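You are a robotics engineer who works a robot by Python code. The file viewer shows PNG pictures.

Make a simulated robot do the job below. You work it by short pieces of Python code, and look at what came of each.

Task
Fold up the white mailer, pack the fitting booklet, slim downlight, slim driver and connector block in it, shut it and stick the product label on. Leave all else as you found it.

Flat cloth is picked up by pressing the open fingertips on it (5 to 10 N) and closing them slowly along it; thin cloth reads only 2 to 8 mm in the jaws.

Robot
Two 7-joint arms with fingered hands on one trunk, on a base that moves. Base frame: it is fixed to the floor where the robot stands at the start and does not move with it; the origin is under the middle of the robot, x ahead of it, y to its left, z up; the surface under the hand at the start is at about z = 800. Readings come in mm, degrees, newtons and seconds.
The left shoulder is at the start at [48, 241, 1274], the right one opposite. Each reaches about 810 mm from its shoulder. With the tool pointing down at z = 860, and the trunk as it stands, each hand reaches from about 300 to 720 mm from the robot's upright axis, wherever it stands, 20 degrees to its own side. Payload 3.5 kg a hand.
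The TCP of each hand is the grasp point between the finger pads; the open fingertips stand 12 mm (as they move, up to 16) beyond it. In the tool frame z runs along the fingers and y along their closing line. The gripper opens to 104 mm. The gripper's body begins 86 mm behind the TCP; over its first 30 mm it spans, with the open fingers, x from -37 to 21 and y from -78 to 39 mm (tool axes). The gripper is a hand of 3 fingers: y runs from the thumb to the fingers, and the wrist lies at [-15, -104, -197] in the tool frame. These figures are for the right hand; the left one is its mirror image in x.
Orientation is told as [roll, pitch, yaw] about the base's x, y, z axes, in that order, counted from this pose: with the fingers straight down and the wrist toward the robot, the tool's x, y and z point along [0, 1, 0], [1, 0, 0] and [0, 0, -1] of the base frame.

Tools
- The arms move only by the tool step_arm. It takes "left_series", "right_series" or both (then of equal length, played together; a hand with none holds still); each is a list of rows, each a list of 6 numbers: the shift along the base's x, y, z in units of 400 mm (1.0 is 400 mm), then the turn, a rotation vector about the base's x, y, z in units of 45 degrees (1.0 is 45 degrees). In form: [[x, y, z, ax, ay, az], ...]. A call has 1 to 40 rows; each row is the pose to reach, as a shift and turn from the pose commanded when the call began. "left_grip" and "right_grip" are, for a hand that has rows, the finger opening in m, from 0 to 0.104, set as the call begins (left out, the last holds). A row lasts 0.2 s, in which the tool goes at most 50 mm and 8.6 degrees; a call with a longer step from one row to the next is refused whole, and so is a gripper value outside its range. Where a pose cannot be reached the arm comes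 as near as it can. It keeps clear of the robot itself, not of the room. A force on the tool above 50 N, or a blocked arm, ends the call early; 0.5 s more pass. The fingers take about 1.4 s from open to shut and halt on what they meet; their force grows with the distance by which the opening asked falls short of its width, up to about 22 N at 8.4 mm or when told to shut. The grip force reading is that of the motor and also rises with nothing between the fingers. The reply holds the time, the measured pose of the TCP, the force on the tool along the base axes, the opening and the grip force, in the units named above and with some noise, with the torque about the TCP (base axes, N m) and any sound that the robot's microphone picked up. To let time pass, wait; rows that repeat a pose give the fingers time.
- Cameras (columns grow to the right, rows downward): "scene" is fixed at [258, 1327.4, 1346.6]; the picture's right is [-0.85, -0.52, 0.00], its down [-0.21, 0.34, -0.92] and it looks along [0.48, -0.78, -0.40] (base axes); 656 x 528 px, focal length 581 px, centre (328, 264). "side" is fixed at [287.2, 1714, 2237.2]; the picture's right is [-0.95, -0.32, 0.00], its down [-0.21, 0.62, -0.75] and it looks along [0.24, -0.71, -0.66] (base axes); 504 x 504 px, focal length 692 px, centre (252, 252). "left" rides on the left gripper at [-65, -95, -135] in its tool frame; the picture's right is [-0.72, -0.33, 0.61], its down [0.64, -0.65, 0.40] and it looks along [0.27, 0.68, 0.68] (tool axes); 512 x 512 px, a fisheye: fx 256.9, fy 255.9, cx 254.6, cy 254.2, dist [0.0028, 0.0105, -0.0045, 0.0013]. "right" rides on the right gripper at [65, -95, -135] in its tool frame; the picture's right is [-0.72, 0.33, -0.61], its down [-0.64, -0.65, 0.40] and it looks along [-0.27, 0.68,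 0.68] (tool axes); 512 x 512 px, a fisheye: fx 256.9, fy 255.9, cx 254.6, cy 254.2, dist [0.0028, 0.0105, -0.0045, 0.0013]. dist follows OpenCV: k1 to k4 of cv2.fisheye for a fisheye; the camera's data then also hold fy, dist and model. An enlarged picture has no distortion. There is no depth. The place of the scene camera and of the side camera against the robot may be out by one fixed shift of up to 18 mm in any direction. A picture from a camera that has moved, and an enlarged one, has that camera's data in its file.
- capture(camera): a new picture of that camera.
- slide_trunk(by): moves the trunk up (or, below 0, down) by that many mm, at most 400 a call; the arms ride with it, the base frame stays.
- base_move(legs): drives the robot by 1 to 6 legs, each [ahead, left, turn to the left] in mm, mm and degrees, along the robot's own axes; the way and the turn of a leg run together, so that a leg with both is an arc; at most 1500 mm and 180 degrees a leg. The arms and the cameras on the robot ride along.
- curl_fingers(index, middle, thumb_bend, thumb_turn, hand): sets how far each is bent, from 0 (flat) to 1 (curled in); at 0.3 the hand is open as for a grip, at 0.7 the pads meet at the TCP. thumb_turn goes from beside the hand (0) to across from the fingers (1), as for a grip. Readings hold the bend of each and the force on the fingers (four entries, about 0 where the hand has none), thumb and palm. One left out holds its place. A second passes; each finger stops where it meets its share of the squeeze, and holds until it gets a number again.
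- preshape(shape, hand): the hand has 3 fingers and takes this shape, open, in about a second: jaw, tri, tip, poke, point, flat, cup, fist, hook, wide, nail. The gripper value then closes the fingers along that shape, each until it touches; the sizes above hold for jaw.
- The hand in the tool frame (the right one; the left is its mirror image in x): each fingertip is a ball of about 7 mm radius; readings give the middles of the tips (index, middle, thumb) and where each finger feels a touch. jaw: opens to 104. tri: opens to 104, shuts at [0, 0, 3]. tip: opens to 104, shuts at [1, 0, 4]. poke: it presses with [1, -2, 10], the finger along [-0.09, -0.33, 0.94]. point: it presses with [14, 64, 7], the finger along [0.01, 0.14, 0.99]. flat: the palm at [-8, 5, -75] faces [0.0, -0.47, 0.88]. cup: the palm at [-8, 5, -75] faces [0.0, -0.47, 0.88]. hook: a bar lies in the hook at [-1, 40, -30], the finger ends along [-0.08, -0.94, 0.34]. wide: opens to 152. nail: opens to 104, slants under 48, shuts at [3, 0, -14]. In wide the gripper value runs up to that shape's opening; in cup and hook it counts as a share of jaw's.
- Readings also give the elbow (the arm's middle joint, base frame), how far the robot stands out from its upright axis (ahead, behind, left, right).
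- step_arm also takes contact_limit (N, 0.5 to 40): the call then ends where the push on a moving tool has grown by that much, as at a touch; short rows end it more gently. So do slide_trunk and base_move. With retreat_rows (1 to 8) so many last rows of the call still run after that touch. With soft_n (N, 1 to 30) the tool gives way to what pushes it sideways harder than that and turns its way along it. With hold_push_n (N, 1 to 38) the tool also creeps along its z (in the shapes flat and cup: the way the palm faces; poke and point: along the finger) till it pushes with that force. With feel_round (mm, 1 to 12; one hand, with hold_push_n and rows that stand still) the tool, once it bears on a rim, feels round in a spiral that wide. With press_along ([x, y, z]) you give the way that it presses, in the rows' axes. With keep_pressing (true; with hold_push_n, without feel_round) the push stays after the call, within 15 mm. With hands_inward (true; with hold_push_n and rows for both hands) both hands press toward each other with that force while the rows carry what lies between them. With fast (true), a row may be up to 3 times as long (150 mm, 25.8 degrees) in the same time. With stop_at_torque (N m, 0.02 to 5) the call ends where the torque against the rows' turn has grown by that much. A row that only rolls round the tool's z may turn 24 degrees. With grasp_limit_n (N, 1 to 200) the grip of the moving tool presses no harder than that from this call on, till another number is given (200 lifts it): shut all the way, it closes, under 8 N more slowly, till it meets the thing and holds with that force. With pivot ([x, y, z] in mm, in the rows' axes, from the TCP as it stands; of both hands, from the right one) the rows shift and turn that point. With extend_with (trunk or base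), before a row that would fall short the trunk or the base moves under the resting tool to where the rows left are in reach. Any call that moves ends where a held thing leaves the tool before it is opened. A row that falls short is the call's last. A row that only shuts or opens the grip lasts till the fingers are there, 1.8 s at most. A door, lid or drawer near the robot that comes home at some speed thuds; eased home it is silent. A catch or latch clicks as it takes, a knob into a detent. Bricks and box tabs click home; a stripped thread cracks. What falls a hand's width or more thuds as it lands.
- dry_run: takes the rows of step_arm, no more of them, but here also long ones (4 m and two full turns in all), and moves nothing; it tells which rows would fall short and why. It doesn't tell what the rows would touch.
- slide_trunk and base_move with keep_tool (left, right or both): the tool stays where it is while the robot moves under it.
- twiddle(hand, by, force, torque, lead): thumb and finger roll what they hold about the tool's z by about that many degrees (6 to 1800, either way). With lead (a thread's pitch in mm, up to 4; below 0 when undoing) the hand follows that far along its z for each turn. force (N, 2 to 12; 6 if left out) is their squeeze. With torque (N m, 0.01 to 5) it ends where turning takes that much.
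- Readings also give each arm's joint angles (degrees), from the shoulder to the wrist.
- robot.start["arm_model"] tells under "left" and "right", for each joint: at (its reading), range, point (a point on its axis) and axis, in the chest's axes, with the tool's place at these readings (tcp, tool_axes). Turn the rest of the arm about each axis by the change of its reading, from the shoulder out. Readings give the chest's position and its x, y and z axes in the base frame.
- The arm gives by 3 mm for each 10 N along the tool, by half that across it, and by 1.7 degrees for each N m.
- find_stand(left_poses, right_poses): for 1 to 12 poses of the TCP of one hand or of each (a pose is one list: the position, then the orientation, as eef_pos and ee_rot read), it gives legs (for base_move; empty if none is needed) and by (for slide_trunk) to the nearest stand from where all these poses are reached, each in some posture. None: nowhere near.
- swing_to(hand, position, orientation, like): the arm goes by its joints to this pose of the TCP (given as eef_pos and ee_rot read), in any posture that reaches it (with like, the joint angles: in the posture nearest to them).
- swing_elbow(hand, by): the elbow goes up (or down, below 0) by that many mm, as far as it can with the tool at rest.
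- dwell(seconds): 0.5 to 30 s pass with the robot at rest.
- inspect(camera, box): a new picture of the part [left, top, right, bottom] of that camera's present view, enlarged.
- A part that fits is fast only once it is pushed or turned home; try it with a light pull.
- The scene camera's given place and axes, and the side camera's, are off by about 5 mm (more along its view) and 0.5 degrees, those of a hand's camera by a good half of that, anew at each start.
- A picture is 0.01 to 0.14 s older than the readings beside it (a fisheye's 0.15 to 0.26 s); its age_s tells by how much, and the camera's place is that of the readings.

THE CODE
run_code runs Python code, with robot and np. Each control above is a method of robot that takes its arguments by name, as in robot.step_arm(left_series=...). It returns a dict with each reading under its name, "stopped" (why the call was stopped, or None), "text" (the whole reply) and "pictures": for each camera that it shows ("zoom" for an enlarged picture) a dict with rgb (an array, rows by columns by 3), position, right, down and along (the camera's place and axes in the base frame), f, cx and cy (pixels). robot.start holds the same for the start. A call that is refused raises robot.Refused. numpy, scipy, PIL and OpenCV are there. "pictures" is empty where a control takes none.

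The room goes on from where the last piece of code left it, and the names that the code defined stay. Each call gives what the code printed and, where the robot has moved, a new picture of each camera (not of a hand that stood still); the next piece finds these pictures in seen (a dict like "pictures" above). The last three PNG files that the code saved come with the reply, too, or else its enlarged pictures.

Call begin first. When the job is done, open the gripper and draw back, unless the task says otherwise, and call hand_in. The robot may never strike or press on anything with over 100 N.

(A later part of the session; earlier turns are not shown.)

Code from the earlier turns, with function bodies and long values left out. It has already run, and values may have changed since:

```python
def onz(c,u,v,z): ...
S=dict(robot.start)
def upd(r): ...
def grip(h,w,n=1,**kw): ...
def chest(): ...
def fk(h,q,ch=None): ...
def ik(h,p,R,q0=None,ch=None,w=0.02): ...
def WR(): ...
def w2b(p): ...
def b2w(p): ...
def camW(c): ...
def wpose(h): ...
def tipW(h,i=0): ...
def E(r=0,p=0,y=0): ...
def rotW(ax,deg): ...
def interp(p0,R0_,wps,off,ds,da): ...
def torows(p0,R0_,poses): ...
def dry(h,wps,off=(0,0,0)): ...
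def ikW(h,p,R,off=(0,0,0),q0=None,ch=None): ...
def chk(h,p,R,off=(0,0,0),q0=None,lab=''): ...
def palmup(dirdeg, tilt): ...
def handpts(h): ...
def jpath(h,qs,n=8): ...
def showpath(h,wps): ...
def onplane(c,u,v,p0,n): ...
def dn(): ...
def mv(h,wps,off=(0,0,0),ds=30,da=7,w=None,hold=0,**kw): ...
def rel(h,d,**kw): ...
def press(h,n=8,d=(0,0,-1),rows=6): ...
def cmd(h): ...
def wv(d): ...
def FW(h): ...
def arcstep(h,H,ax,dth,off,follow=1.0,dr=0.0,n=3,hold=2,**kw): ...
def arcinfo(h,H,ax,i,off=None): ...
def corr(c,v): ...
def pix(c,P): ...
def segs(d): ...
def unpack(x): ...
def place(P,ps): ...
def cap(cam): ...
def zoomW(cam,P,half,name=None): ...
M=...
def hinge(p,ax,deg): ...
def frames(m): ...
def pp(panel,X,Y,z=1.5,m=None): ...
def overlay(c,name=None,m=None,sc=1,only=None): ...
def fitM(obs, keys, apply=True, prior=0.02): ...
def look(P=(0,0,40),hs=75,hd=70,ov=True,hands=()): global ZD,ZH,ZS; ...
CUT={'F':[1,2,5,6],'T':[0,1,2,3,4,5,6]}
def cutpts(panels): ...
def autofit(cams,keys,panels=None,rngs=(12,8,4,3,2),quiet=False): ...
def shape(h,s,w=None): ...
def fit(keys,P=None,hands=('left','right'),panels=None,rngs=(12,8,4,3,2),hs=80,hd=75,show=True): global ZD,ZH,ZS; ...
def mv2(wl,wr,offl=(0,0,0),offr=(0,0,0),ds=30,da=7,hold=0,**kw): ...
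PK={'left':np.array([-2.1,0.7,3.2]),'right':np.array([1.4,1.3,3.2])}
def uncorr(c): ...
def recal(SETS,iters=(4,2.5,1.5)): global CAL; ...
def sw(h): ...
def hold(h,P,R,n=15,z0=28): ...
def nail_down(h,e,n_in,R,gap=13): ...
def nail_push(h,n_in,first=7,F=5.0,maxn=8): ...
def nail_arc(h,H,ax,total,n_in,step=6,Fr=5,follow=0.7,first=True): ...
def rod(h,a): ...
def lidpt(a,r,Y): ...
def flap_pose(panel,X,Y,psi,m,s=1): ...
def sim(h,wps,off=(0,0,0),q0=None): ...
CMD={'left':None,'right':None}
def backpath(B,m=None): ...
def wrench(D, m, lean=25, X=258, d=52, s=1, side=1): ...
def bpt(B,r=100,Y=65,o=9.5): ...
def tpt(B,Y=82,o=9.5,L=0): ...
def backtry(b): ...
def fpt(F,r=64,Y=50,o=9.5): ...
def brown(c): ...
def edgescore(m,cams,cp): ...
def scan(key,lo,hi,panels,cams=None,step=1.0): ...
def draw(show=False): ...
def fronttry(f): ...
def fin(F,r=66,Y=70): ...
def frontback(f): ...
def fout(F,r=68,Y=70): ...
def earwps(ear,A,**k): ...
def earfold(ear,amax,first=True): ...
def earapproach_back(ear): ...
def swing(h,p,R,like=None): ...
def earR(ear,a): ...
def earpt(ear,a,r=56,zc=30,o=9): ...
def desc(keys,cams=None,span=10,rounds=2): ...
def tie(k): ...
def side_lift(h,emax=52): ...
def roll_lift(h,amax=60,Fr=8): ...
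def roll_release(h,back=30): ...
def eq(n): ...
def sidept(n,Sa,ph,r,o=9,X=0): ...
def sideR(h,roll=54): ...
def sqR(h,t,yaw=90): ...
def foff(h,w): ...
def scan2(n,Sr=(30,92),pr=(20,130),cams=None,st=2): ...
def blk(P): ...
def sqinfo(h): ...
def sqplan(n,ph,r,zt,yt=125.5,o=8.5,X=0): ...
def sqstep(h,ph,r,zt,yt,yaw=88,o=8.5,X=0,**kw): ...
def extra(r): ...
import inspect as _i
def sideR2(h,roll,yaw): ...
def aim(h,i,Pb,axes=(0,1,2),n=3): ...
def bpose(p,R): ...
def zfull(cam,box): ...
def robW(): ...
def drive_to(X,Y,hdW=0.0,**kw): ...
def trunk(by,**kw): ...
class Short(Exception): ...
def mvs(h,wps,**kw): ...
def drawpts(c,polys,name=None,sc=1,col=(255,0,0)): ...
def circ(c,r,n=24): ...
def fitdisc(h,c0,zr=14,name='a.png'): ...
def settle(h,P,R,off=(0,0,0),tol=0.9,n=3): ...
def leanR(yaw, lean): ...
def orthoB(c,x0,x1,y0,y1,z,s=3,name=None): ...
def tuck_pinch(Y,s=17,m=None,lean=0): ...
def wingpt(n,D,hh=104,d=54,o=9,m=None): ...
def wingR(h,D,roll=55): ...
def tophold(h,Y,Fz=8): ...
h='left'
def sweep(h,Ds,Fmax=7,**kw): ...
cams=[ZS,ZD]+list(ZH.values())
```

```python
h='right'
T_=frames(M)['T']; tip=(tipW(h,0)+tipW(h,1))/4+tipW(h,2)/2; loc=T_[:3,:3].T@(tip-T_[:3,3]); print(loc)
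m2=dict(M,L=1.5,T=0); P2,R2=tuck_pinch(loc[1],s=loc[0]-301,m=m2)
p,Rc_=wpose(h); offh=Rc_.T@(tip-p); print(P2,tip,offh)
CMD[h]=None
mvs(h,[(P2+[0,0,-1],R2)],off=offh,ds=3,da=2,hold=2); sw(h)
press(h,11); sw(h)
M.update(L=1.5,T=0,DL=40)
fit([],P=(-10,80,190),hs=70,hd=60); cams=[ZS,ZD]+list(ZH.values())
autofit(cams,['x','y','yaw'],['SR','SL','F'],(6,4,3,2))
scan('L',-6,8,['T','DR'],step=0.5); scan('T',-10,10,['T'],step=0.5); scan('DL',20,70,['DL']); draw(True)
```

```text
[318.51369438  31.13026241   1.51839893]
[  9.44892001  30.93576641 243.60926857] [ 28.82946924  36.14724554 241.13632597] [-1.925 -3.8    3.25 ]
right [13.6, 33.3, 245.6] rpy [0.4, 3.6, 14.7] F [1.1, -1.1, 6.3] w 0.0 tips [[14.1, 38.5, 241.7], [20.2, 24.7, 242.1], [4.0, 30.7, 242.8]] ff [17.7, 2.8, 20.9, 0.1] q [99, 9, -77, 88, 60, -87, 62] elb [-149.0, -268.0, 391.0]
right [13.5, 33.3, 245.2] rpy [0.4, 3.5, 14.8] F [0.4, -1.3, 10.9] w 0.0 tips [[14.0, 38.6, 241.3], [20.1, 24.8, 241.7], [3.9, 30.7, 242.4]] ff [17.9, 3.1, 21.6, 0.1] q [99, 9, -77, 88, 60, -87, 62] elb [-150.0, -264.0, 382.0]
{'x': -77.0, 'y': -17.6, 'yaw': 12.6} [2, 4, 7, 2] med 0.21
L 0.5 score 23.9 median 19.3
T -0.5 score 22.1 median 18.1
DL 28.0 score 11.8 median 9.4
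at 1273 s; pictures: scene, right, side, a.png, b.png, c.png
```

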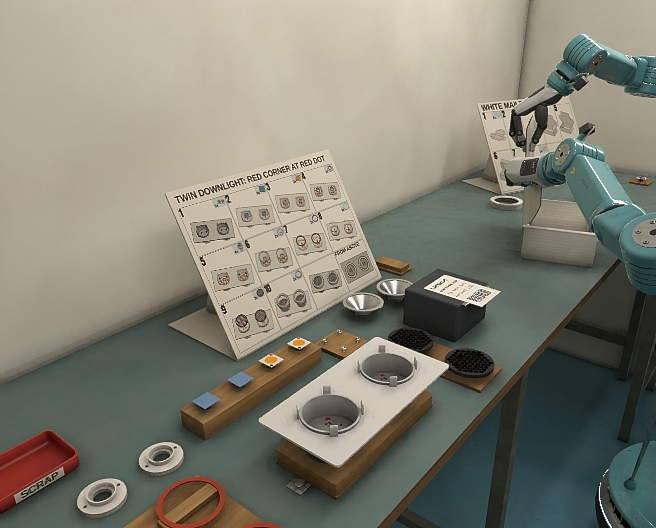

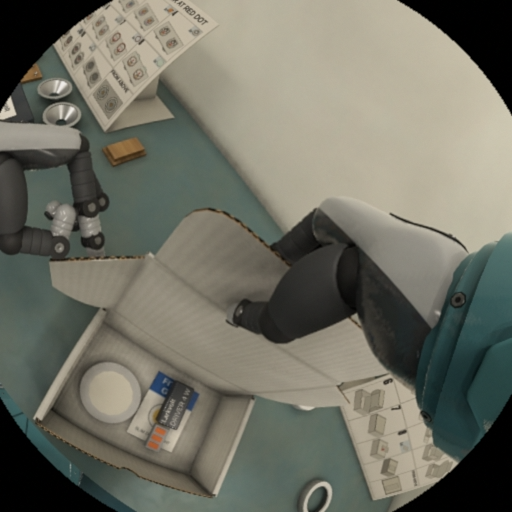

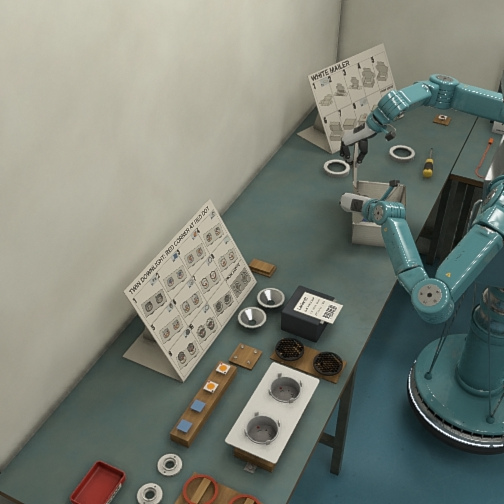

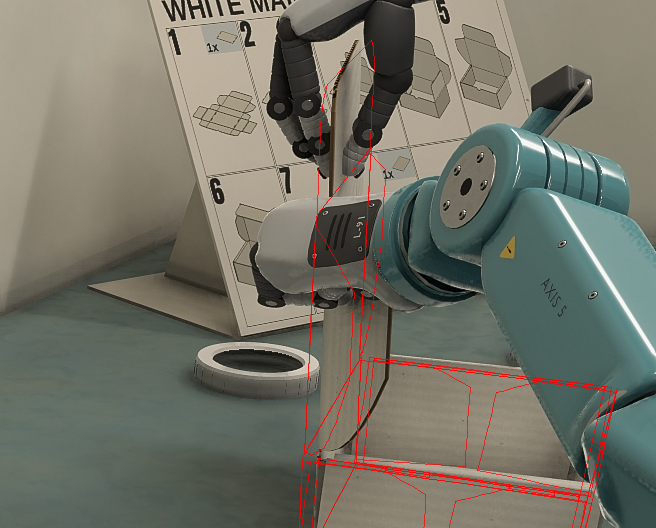

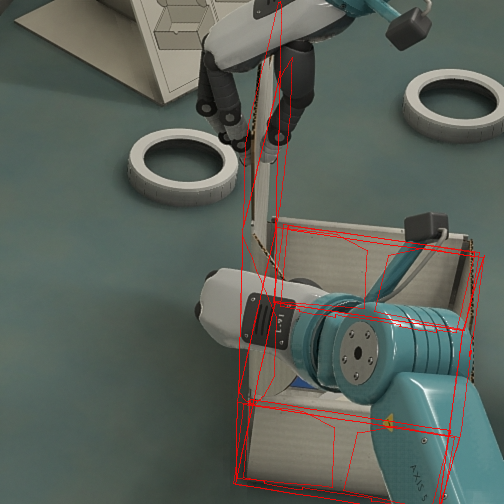

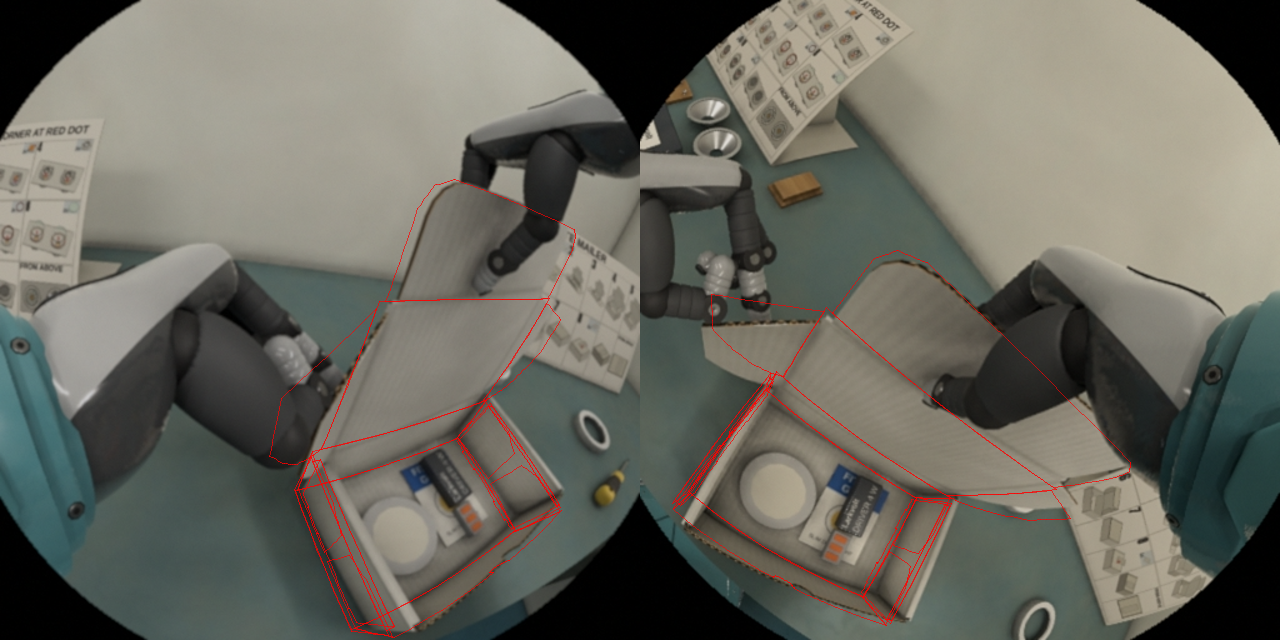

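```python
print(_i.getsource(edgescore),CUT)
from scipy.optimize import minimize
def gfit(keys,panels,cams=None,sig=None,iters=3,seed=0):
    cams=cams or [ZS,ZD]+list(ZH.values()); cp=cutpts(panels); rng=np.random.default_rng(seed)
    sd=np.array([{'x':4,'y':4,'yaw':2,'L':2.5,'T':4,'B':1,'F':1}.get(k,7) for k in keys],float)*(sig or 1)
    mu=np.array([M[k] for k in keys],float); best=(edgescore(M,cams,cp),mu.copy())
    for it in range(iters*3):
        X=mu+sd*rng.standard_normal((70,len(keys))); X[0]=best[1]
        sc=np.array([edgescore(dict(M,**dict(zip(keys,x))),cams,cp) for x in X]); o=np.argsort(-sc)[:8]
        if sc[o[0]]>best[0]: best=(sc[o[0]],X[o[0]].copy())
        mu=X[o].mean(0); sd=0.35*sd+0.65*X[o].std(0)
    M.update({k:float(v) for k,v in zip(keys,best[1])}); print({k:round(M[k],1) for k in keys},'score',round(best[0],1))
c=ZH['right']
for nm,u,v in[('FL',685,523),('FR',908,618),('BL',778,383),('BR',955,497)]: print(nm,onz(c,(u-640)/1.25,v/1.25,80).round(1))
M.update(x=-76,y=-25,yaw=16.5,DL=45,L=1)
import time; t0=time.time()
gfit(['x','y','yaw','L','DL'],['F','SL','SR','T','DL','DR']); print(time.time()-t0); draw(True)
```

```text
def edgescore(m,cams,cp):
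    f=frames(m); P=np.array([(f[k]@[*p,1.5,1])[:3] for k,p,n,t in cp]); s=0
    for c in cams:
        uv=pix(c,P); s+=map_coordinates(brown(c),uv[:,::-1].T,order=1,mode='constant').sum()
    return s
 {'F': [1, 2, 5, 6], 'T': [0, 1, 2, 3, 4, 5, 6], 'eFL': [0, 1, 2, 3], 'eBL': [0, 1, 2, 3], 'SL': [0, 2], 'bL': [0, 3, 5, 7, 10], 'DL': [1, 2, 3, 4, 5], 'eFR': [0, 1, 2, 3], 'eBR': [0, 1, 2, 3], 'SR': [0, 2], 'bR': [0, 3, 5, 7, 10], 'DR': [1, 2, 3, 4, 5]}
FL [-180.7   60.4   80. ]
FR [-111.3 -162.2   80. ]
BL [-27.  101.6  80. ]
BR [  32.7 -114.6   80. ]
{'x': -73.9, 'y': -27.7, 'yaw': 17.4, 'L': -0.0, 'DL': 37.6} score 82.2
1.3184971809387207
at 1273 s; pictures: a.png, b.png, c.png
```

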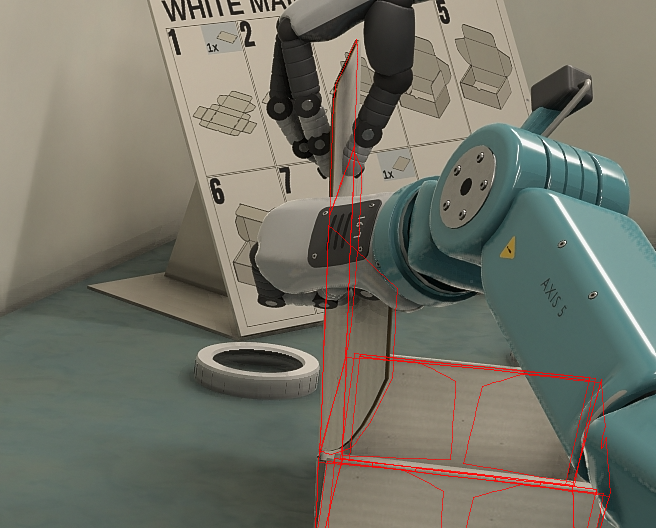

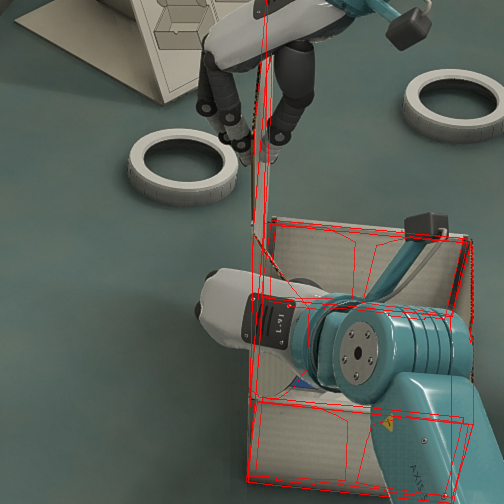

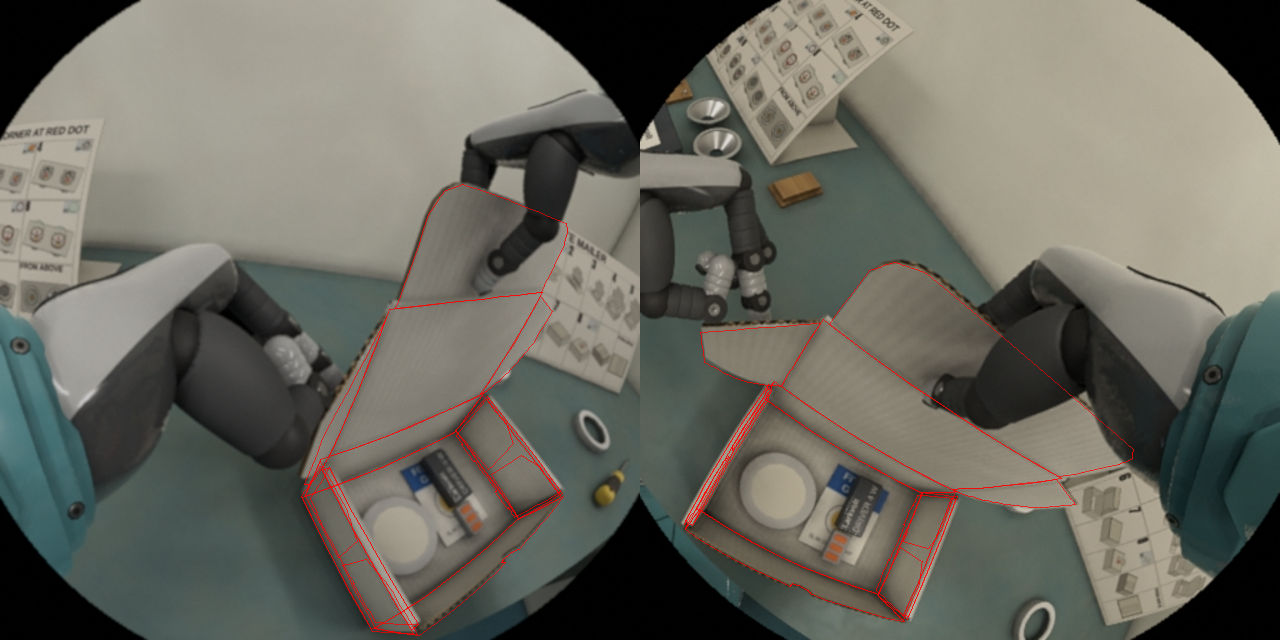

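```python
def wingR(h,D,roll=55):
    s=1 if h=='left' else -1; return rotW([0,0,1],M['yaw']+s*np.interp(D,[0,60,135],[-20,-12,14]))@rod(h,roll)
def look(keys,panels=('F','SL','SR','T','DL','DR'),P=None,sig=None,show=True,hs=80,hd=65):
    upd(robot.dwell(seconds=0.5)); fit([],P=P if P is not None else pp('floor',40,0,150),hs=hs,hd=hd,show=False); gfit(list(keys),list(panels),sig=sig); draw(show)
sim('left',[(wingpt('L',D),wingR('left',D)) for D in(60,90,110,130)],PK['left'])
sweep('left',[42,54,66,78])
M['DL']=78; look(['x','y','yaw','L','DL'])
```

```text
[-69. 121. 187.] [-55.   0.   5.] err 0.0 0.0 q [ 29.  60. -31. 133.  50. -42.  83.] elb [-375.  488.  233.] wr [-190.  285.  288.]
[-72.  93. 188.] [-55.  -0.  16.] err 0.0 0.0 q [ 26.  47. -31. 141.  27. -60.  98.] elb [-366.  446.  180.] wr [-221.  232.  289.]
[-66.  75. 188.] [-55.   0.  23.] err 0.0 0.0 q [ 28.  38. -35. 142.  15. -72. 102.] elb [-352.  407.  151.] wr [-230.  195.  289.]
[-54.  60. 187.] [-55.   0.  30.] err 0.0 0.0 q [ 29.  29. -40. 140.   3. -81. 105.] elb [-338.  367.  132.] wr [-232.  160.  288.]
42 [ 0.6  0.8 -0.5] [0.8, 0.0, 0.1, 0.0, 0.1, 0.0] hold [ 0.6 -2.9 11.2] 128.8
54 [0.7 1.3 0.1] [1.5, 0.1, 0.0, 0.0, 0.1, 0.0] hold [ 0.5 -2.6 11.7] 131.6
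66 [0.3 2.1 0.2] [1.9, 0.0, 0.0, 0.0, 0.0, 0.0] hold [ 1.4 -2.7 11.4] 135.0
78 [0.9 1.4 0. ] [1.5, 0.0, 0.0, 0.0, 0.0, 0.1] hold [ 1.4 -1.7 11.7] 138.2
{'x': -73.0, 'y': -27.9, 'yaw': 17.3, 'L': 0.2, 'DL': 76.8} score 94.3
at 1277 s; pictures: scene, left, side, a.png, b.png, c.png
```

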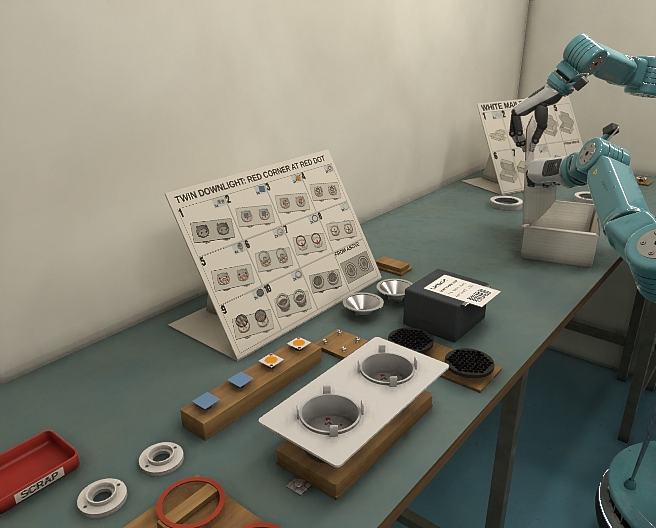

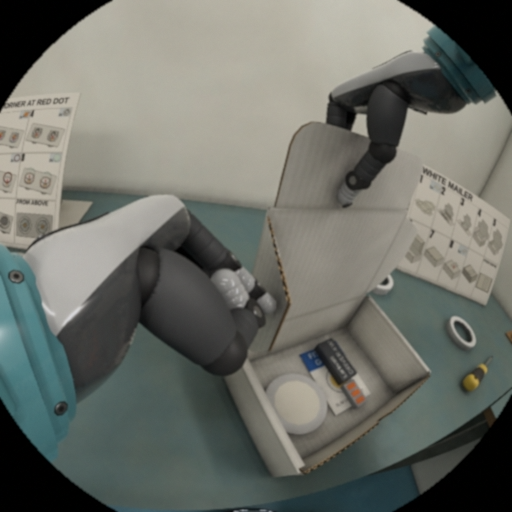

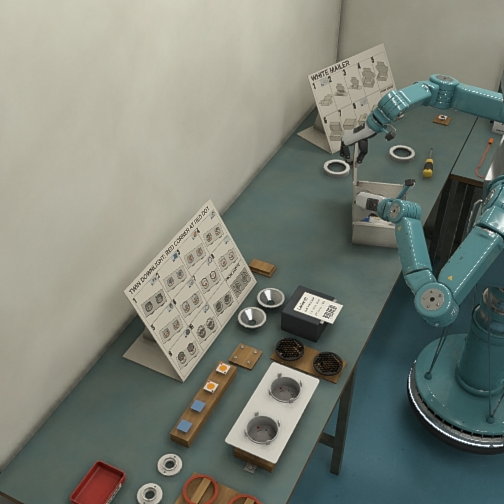

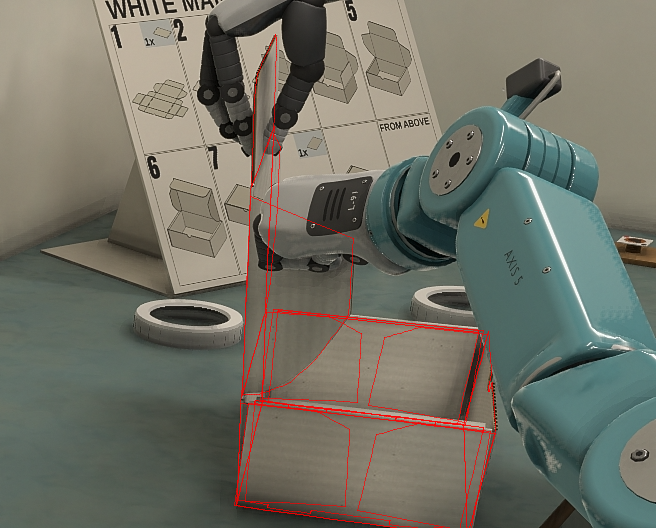

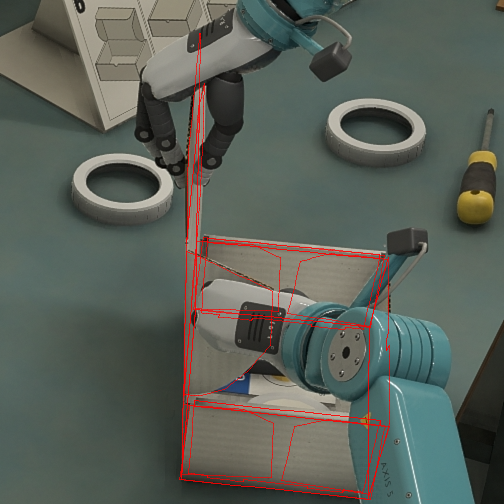

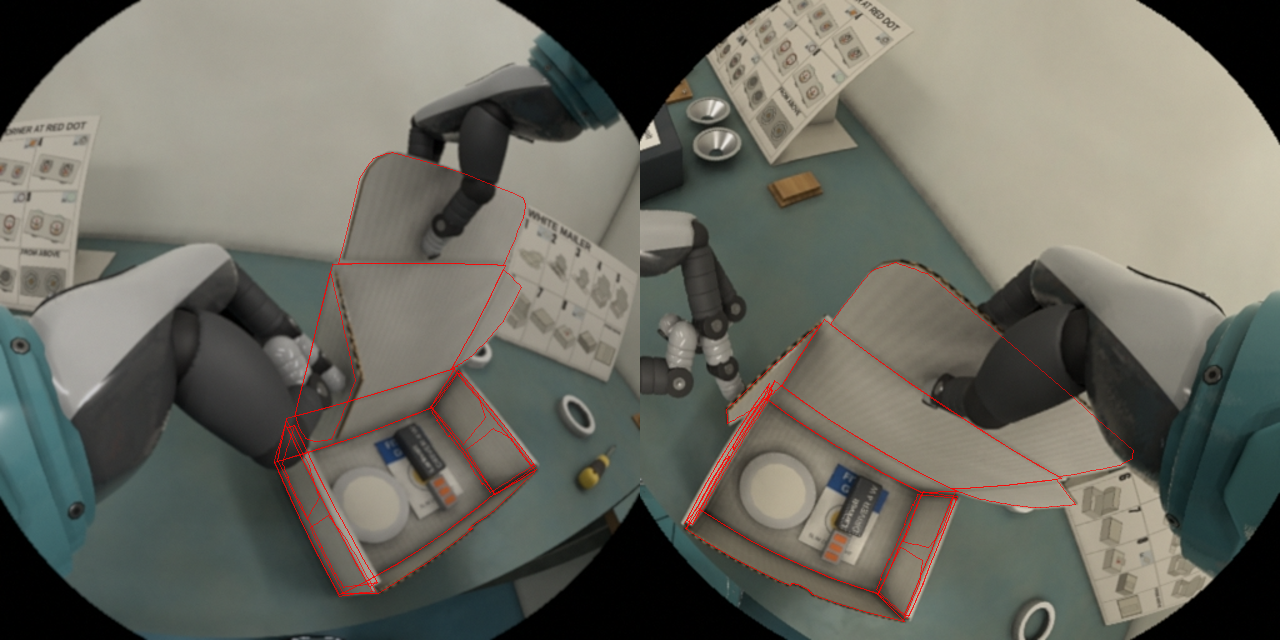

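```python
def wingR(h,D,roll=None):
    s=1 if h=='left' else -1; roll=np.interp(D,[60,100],[55,46]) if roll is None else roll
    return rotW([0,0,1],M['yaw']+s*np.interp(D,[0,60,135],[-20,-14,8]))@rod(h,roll)
sim('left',[(wingpt('L',D),wingR('left',D)) for D in(90,110,130)],PK['left'])
sweep('left',[90,102,112,121])
M['DL']=121; look(['x','y','yaw','L','DL'],show=False)
sweep('left',[105,90,75,62])
M['DL']=88; look(['DL'])
```

```text
[-71.  93. 188.] [-48.   0.  12.] err 0.0 0.0 q [ 34.  48. -34. 139.  34. -66.  93.] elb [-341.  448.  196.] wr [-208.  229.  308.]
[-66.  75. 188.] [-46.   0.  18.] err 0.0 0.0 q [ 38.  40. -39. 140.  24. -79.  98.] elb [-315.  413.  178.] wr [-214.  191.  314.]
[-54.  60. 187.] [-46.   0.  24.] err 0.0 0.0 q [ 40.  33. -43. 138.  16. -86. 102.] elb [-298.  381.  165.] wr [-213.  160.  314.]
90 [-0.5  1.7 -0.1] [1.7, 0.1, 0.0, 0.0, 0.0, 0.1] hold [ 0.7 -1.7 11.5] 139.3
102 [-1.8  0.3  0.3] [1.5, 0.1, 0.1, 0.1, 0.0, 0.1] hold [ 0.9 -1.8  9.6] 140.2
112 [-1.6  1.7 -0.4] [1.8, 0.1, 0.0, 0.0, 0.0, 0.0] hold [ 2.2 -1.2 10.7] 140.2
121 [-1.2  1.   0.1] [1.9, 0.0, 0.0, 0.0, 0.1, 0.0] hold [ 1.9 -2.1 11.2] 139.5
{'x': -72.6, 'y': -26.9, 'yaw': 17.3, 'L': 0.2, 'DL': 117.4} score 84.1
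105 [-1.5  0.3 -0.1] [1.0, 0.0, 0.0, 0.0, 0.0, 0.0] hold [ 2.1 -1.2  9.9] 140.3
90 [0.8 1.1 0.6] [0.5, 0.1, 0.0, 0.0, 0.0, 0.1] hold [ 1.3 -2.2 10.1] 139.4
75 [-0.4 -0.1  0.9] [0.0, 0.1, 0.1, 0.0, 0.0, 0.1] hold [ 1.2 -1.3 10.7] 136.2
62 [-1.4  0.8  0.1] [0.1, 0.1, 0.1, 0.1, 0.0, 0.0] hold [ 2.  -1.4 10.9] 131.8
{'DL': 82.0} score 89.9
at 1286 s; pictures: scene, left, side, a.png, b.png, c.png
```

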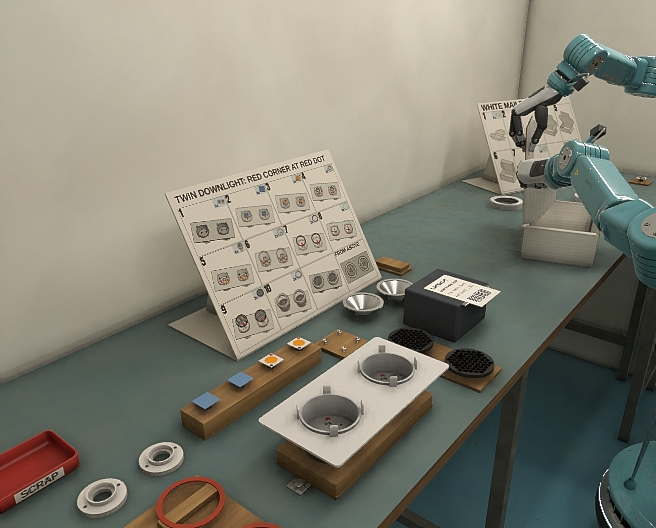

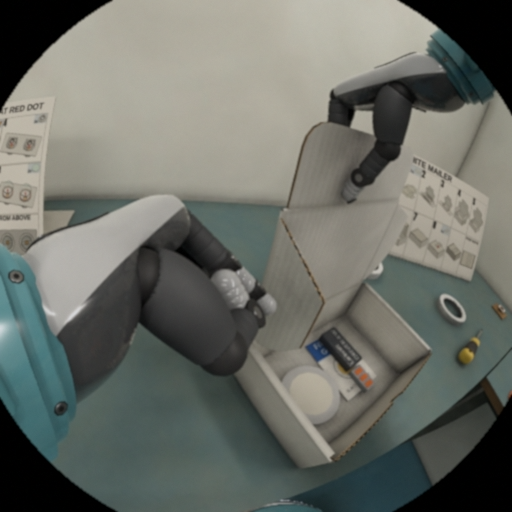

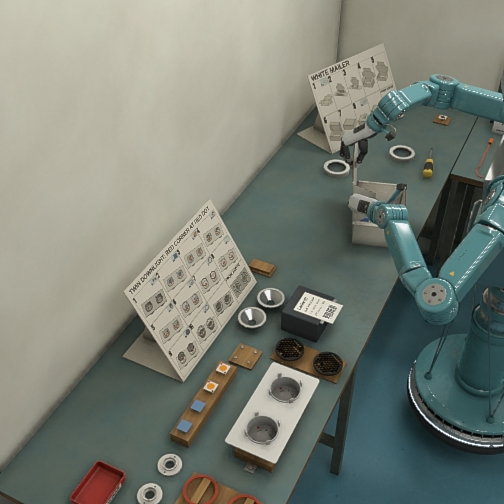

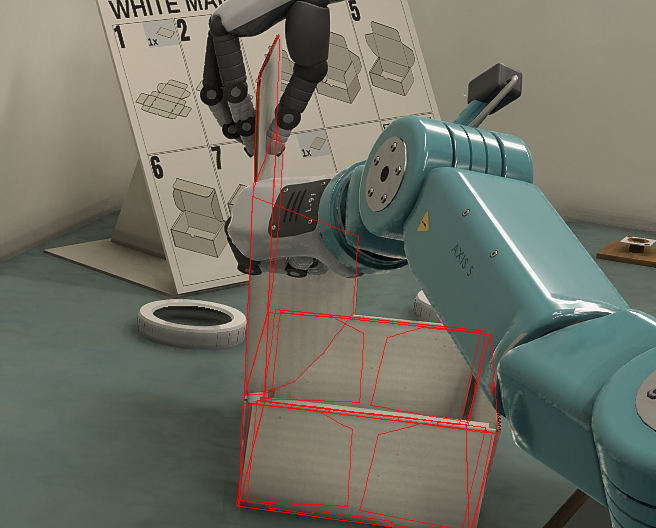

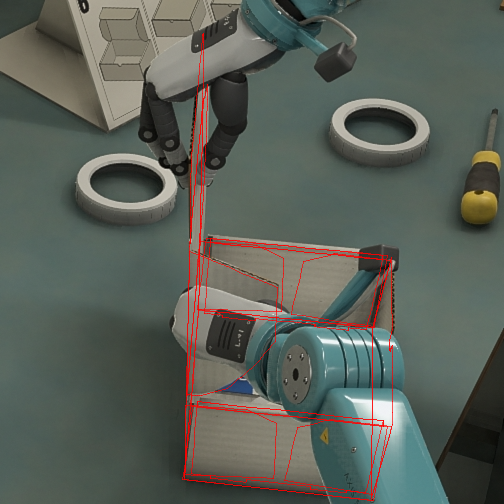

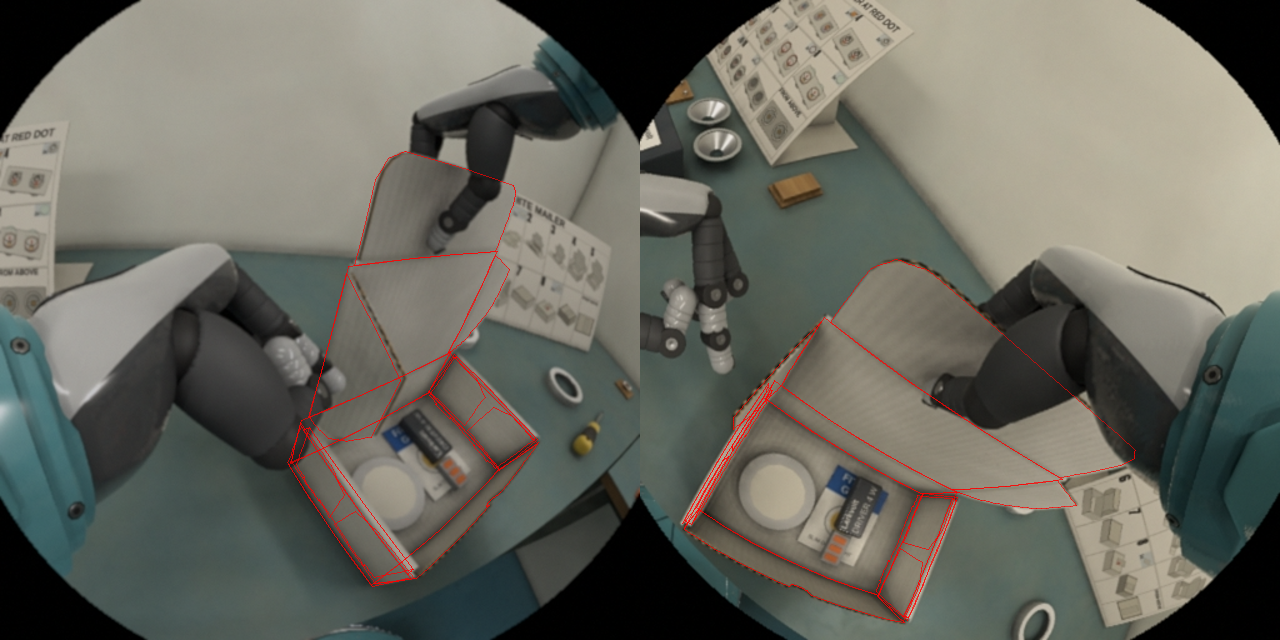

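```python
import inspect as _insp
upd(robot.dwell(seconds=0.5))
sw('left'); sw('right')
```

```text
left [-68.5, 124.7, 186.3] rpy [-54.4, 0.2, 4.1] F [-1.2, 0.1, 0.5] w 0.1 tips [[-68.9, 121.8, 186.4], [-75.1, 166.8, 206.7], [-72.7, 154.8, 215.3]] ff [0.1, 0.1, 0.0, 0.1] q [30, 59, -30, 132, 53, -43, 80] elb [-370.0, 486.0, 233.0]
right [15.2, 34.2, 245.8] rpy [0.4, 3.3, 15.0] F [1.4, -1.7, 10.1] w 0.0 tips [[14.6, 40.4, 241.9], [21.7, 25.4, 243.0], [5.8, 32.8, 243.2]] ff [18.5, 2.9, 21.3, 0.1] q [99, 9, -77, 88, 60, -87, 62] elb [-150.0, -265.0, 385.0]
at 1287 s; pictures: scene, side
```

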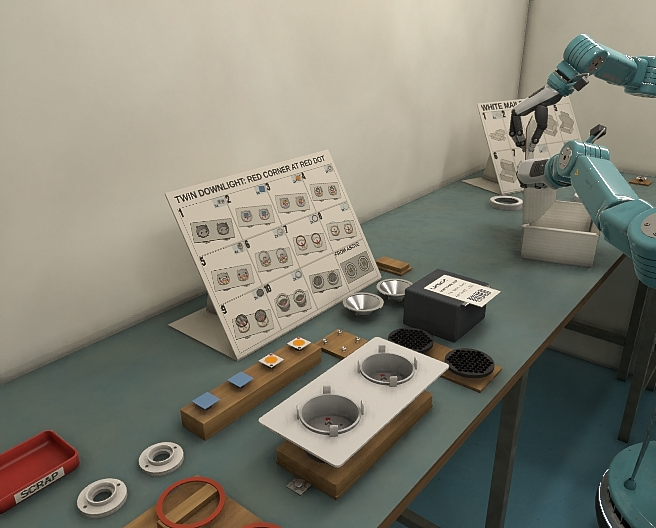

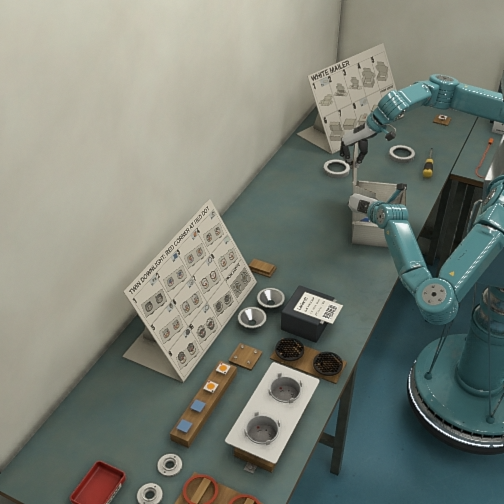

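```python
look(['x','y','yaw','L','DL','DR'])
```

```text
{'x': -72.6, 'y': -27.8, 'yaw': 17.3, 'L': 0.1, 'DL': 81.3, 'DR': -20.5} score 86.9
at 1287 s; pictures: scene, side, a.png, b.png, c.png
```

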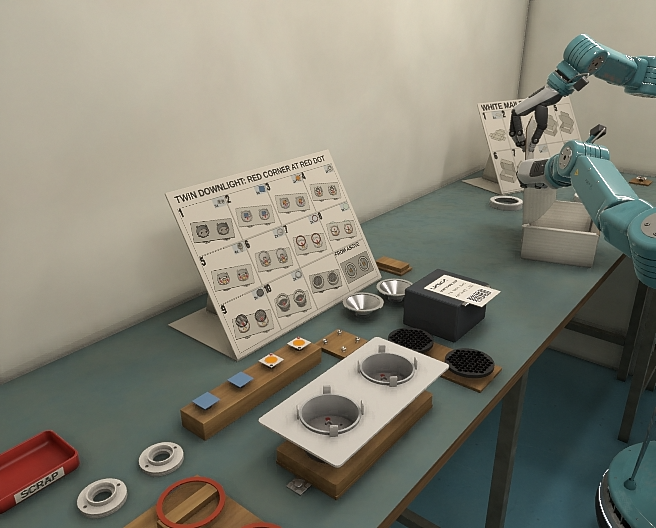

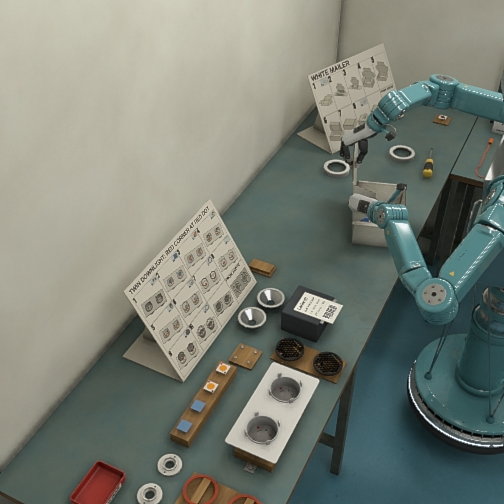

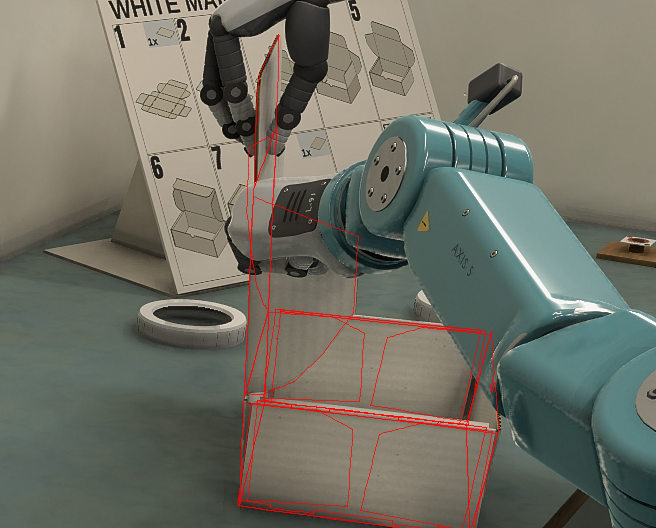

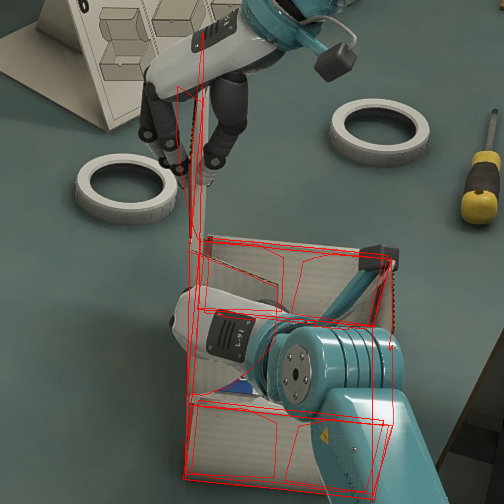

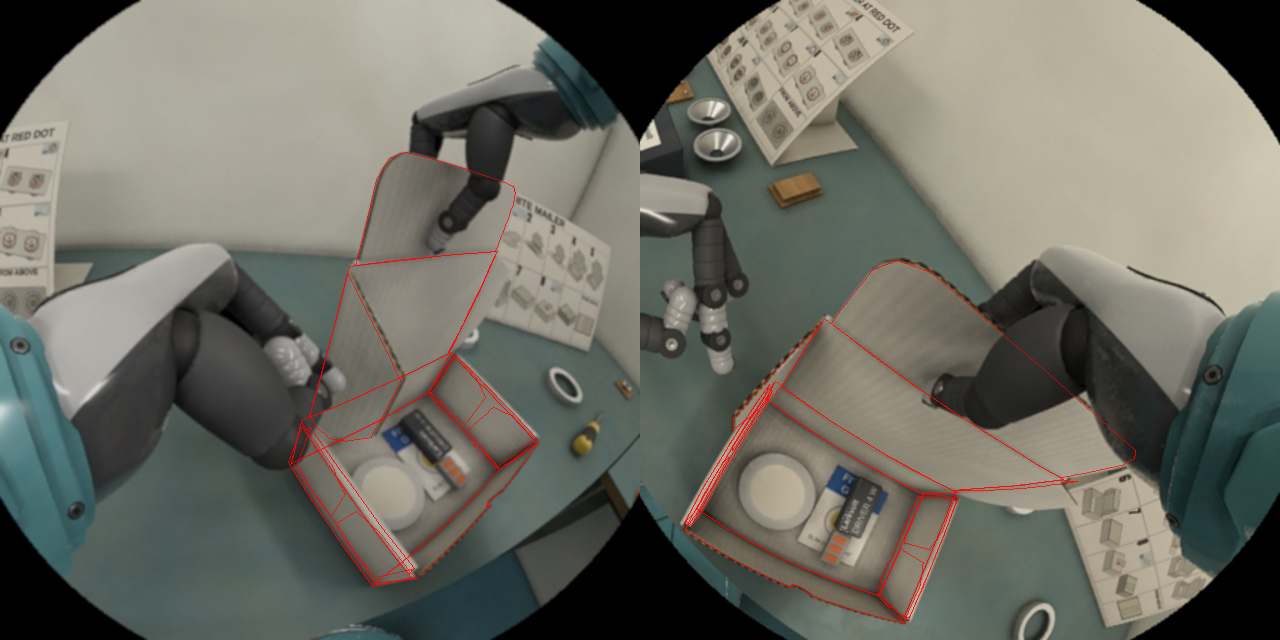

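```python
M['DR']=1.0
try:
    sweep('left',[78,92,104,112,118,123,127])
except Short as e: print('short',e)
sw('left'); sw('right')
look(['x','y','yaw','L'],panels=('F','SL','SR','T'))
```

```text
78 [ 0.5 -0.1  0. ] [0.0, 0.0, 0.1, 0.0, 0.0, 0.0] hold [ 2.2 -2.6 11.1] 136.7
92 [-0.6  0.2  0.4] [0.3, 0.0, 0.0, 0.0, 0.1, 0.0] hold [ 1.5 -1.7 12. ] 139.7
104 [-0.2 -0.1 -1. ] [0.7, 0.0, 0.1, 0.0, 0.0, 0.1] hold [ 2.3 -1.4 11.7] 140.2
112 [0.4 1.4 0. ] [0.9, 0.0, 0.0, 0.1, 0.1, 0.0] hold [ 1.6 -1.7 10.3] 140.1
118 [-0.1  1.  -0.3] [1.0, 0.0, 0.1, 0.0, 0.0, 0.0] hold [ 1.6 -2.2 10.2] 139.9
123 [-1.4  0.8  1.2] [1.5, 0.1, 0.0, 0.0, 0.1, 0.0] hold [ 1.9 -2.1 10.6] 139.4
127 [-1.1  1.4  0.3] [1.3, 0.1, 0.1, 0.0, 0.1, 0.0] hold [ 2.3 -1.7 10.4] 139.0
left [-57.1, 66.8, 188.8] rpy [-46.1, 0.0, 22.7] F [-1.1, 1.4, 0.3] w 0.1 tips [[-53.2, 64.0, 188.0], [-75.6, 101.4, 215.1], [-69.1, 89.7, 221.9]] ff [1.3, 0.1, 0.1, 0.0] q [40, 35, -42, 139, 18, -85, 102] elb [-299.0, 389.0, 166.0]
right [15.5, 33.8, 245.7] rpy [0.4, 3.2, 14.9] F [2.3, -1.7, 10.4] w 0.0 tips [[16.0, 41.2, 241.9], [22.1, 25.0, 242.9], [6.2, 32.5, 243.1]] ff [18.0, 4.1, 21.7, 0.0] q [99, 9, -77, 88, 60, -87, 62] elb [-150.0, -265.0, 385.0]
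{'x': -73.6, 'y': -23.6, 'yaw': 17.3, 'L': 0.0} score 69.4
at 1295 s; pictures: scene, left, side, a.png, b.png, c.png
```

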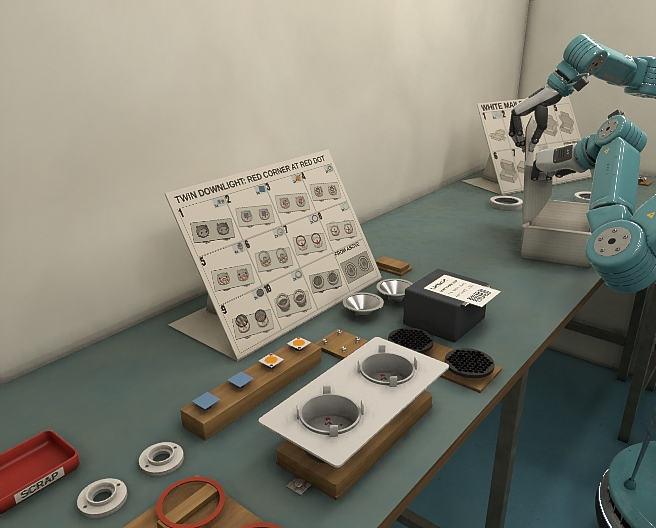

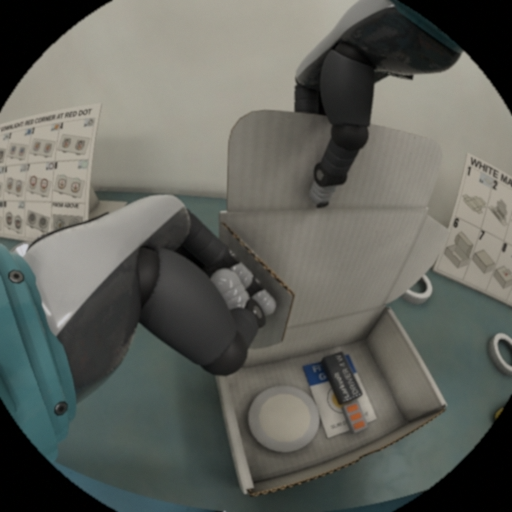

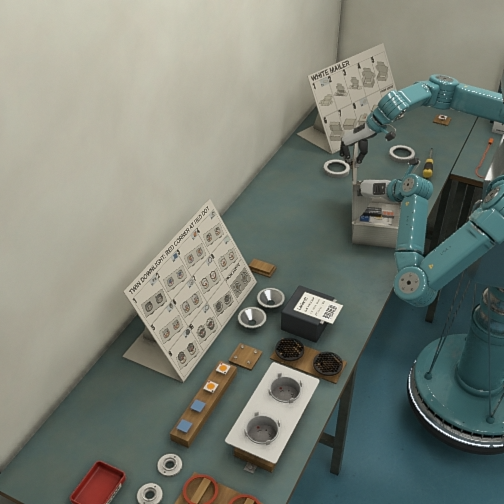

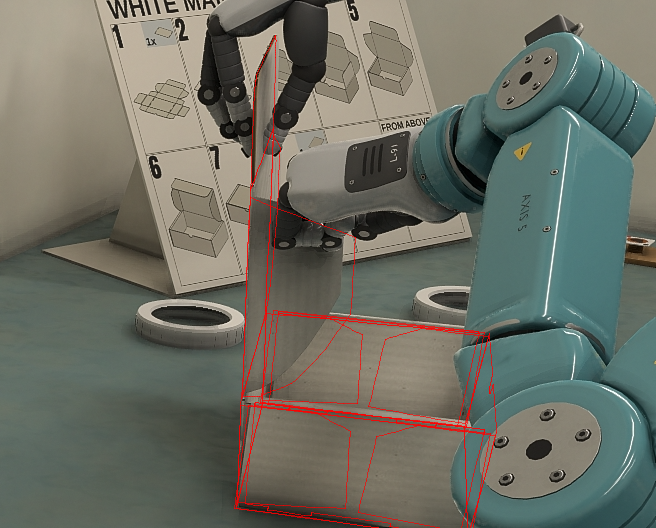

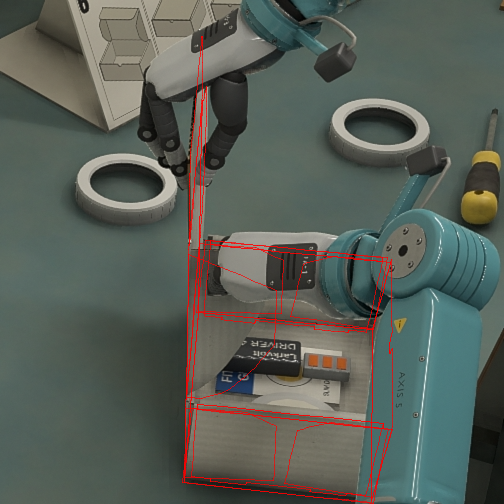

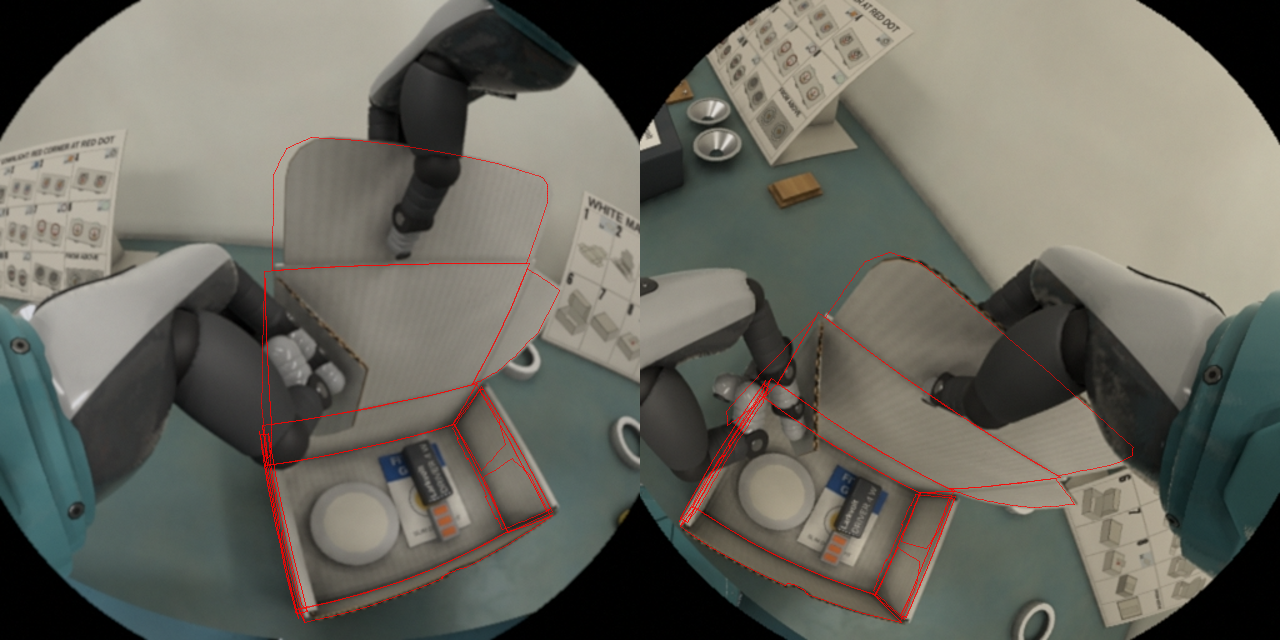

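```python
M.update(x=-72.6,y=-27.3)
try:
    sweep('left',[115,100,88,75,62])
except Short as e: print('short',e)
M['DL']=88
look(['x','y','yaw','L','DL'])
```

```text
115 [-0.  -0.4  0.4] [0.4, 0.0, 0.0, 0.0, 0.0, 0.0] hold [ 0.4 -1.8  9.9] 140.1
100 [-0.4  1.   0.5] [0.6, 0.1, 0.1, 0.0, 0.1, 0.1] hold [ 1.5 -1.8 10.8] 140.1
88 [-0.3  0.2 -1.2] [0.0, 0.0, 0.1, 0.1, 0.0, 0.0] hold [ 0.6 -1.  10.1] 138.9
75 [-0.2 -0.2 -0.9] [0.0, 0.1, 0.0, 0.1, 0.1, 0.0] hold [ 1.4 -0.6 11. ] 136.2
62 [ 0.1  1.6 -0.1] [0.0, 0.0, 0.0, 0.0, 0.1, 0.1] hold [ 0.9 -0.7 10.3] 131.9
{'x': -72.7, 'y': -27.4, 'yaw': 17.4, 'L': 0.2, 'DL': 90.7} score 94.4
at 1300 s; pictures: scene, left, side, a.png, b.png, c.png
```

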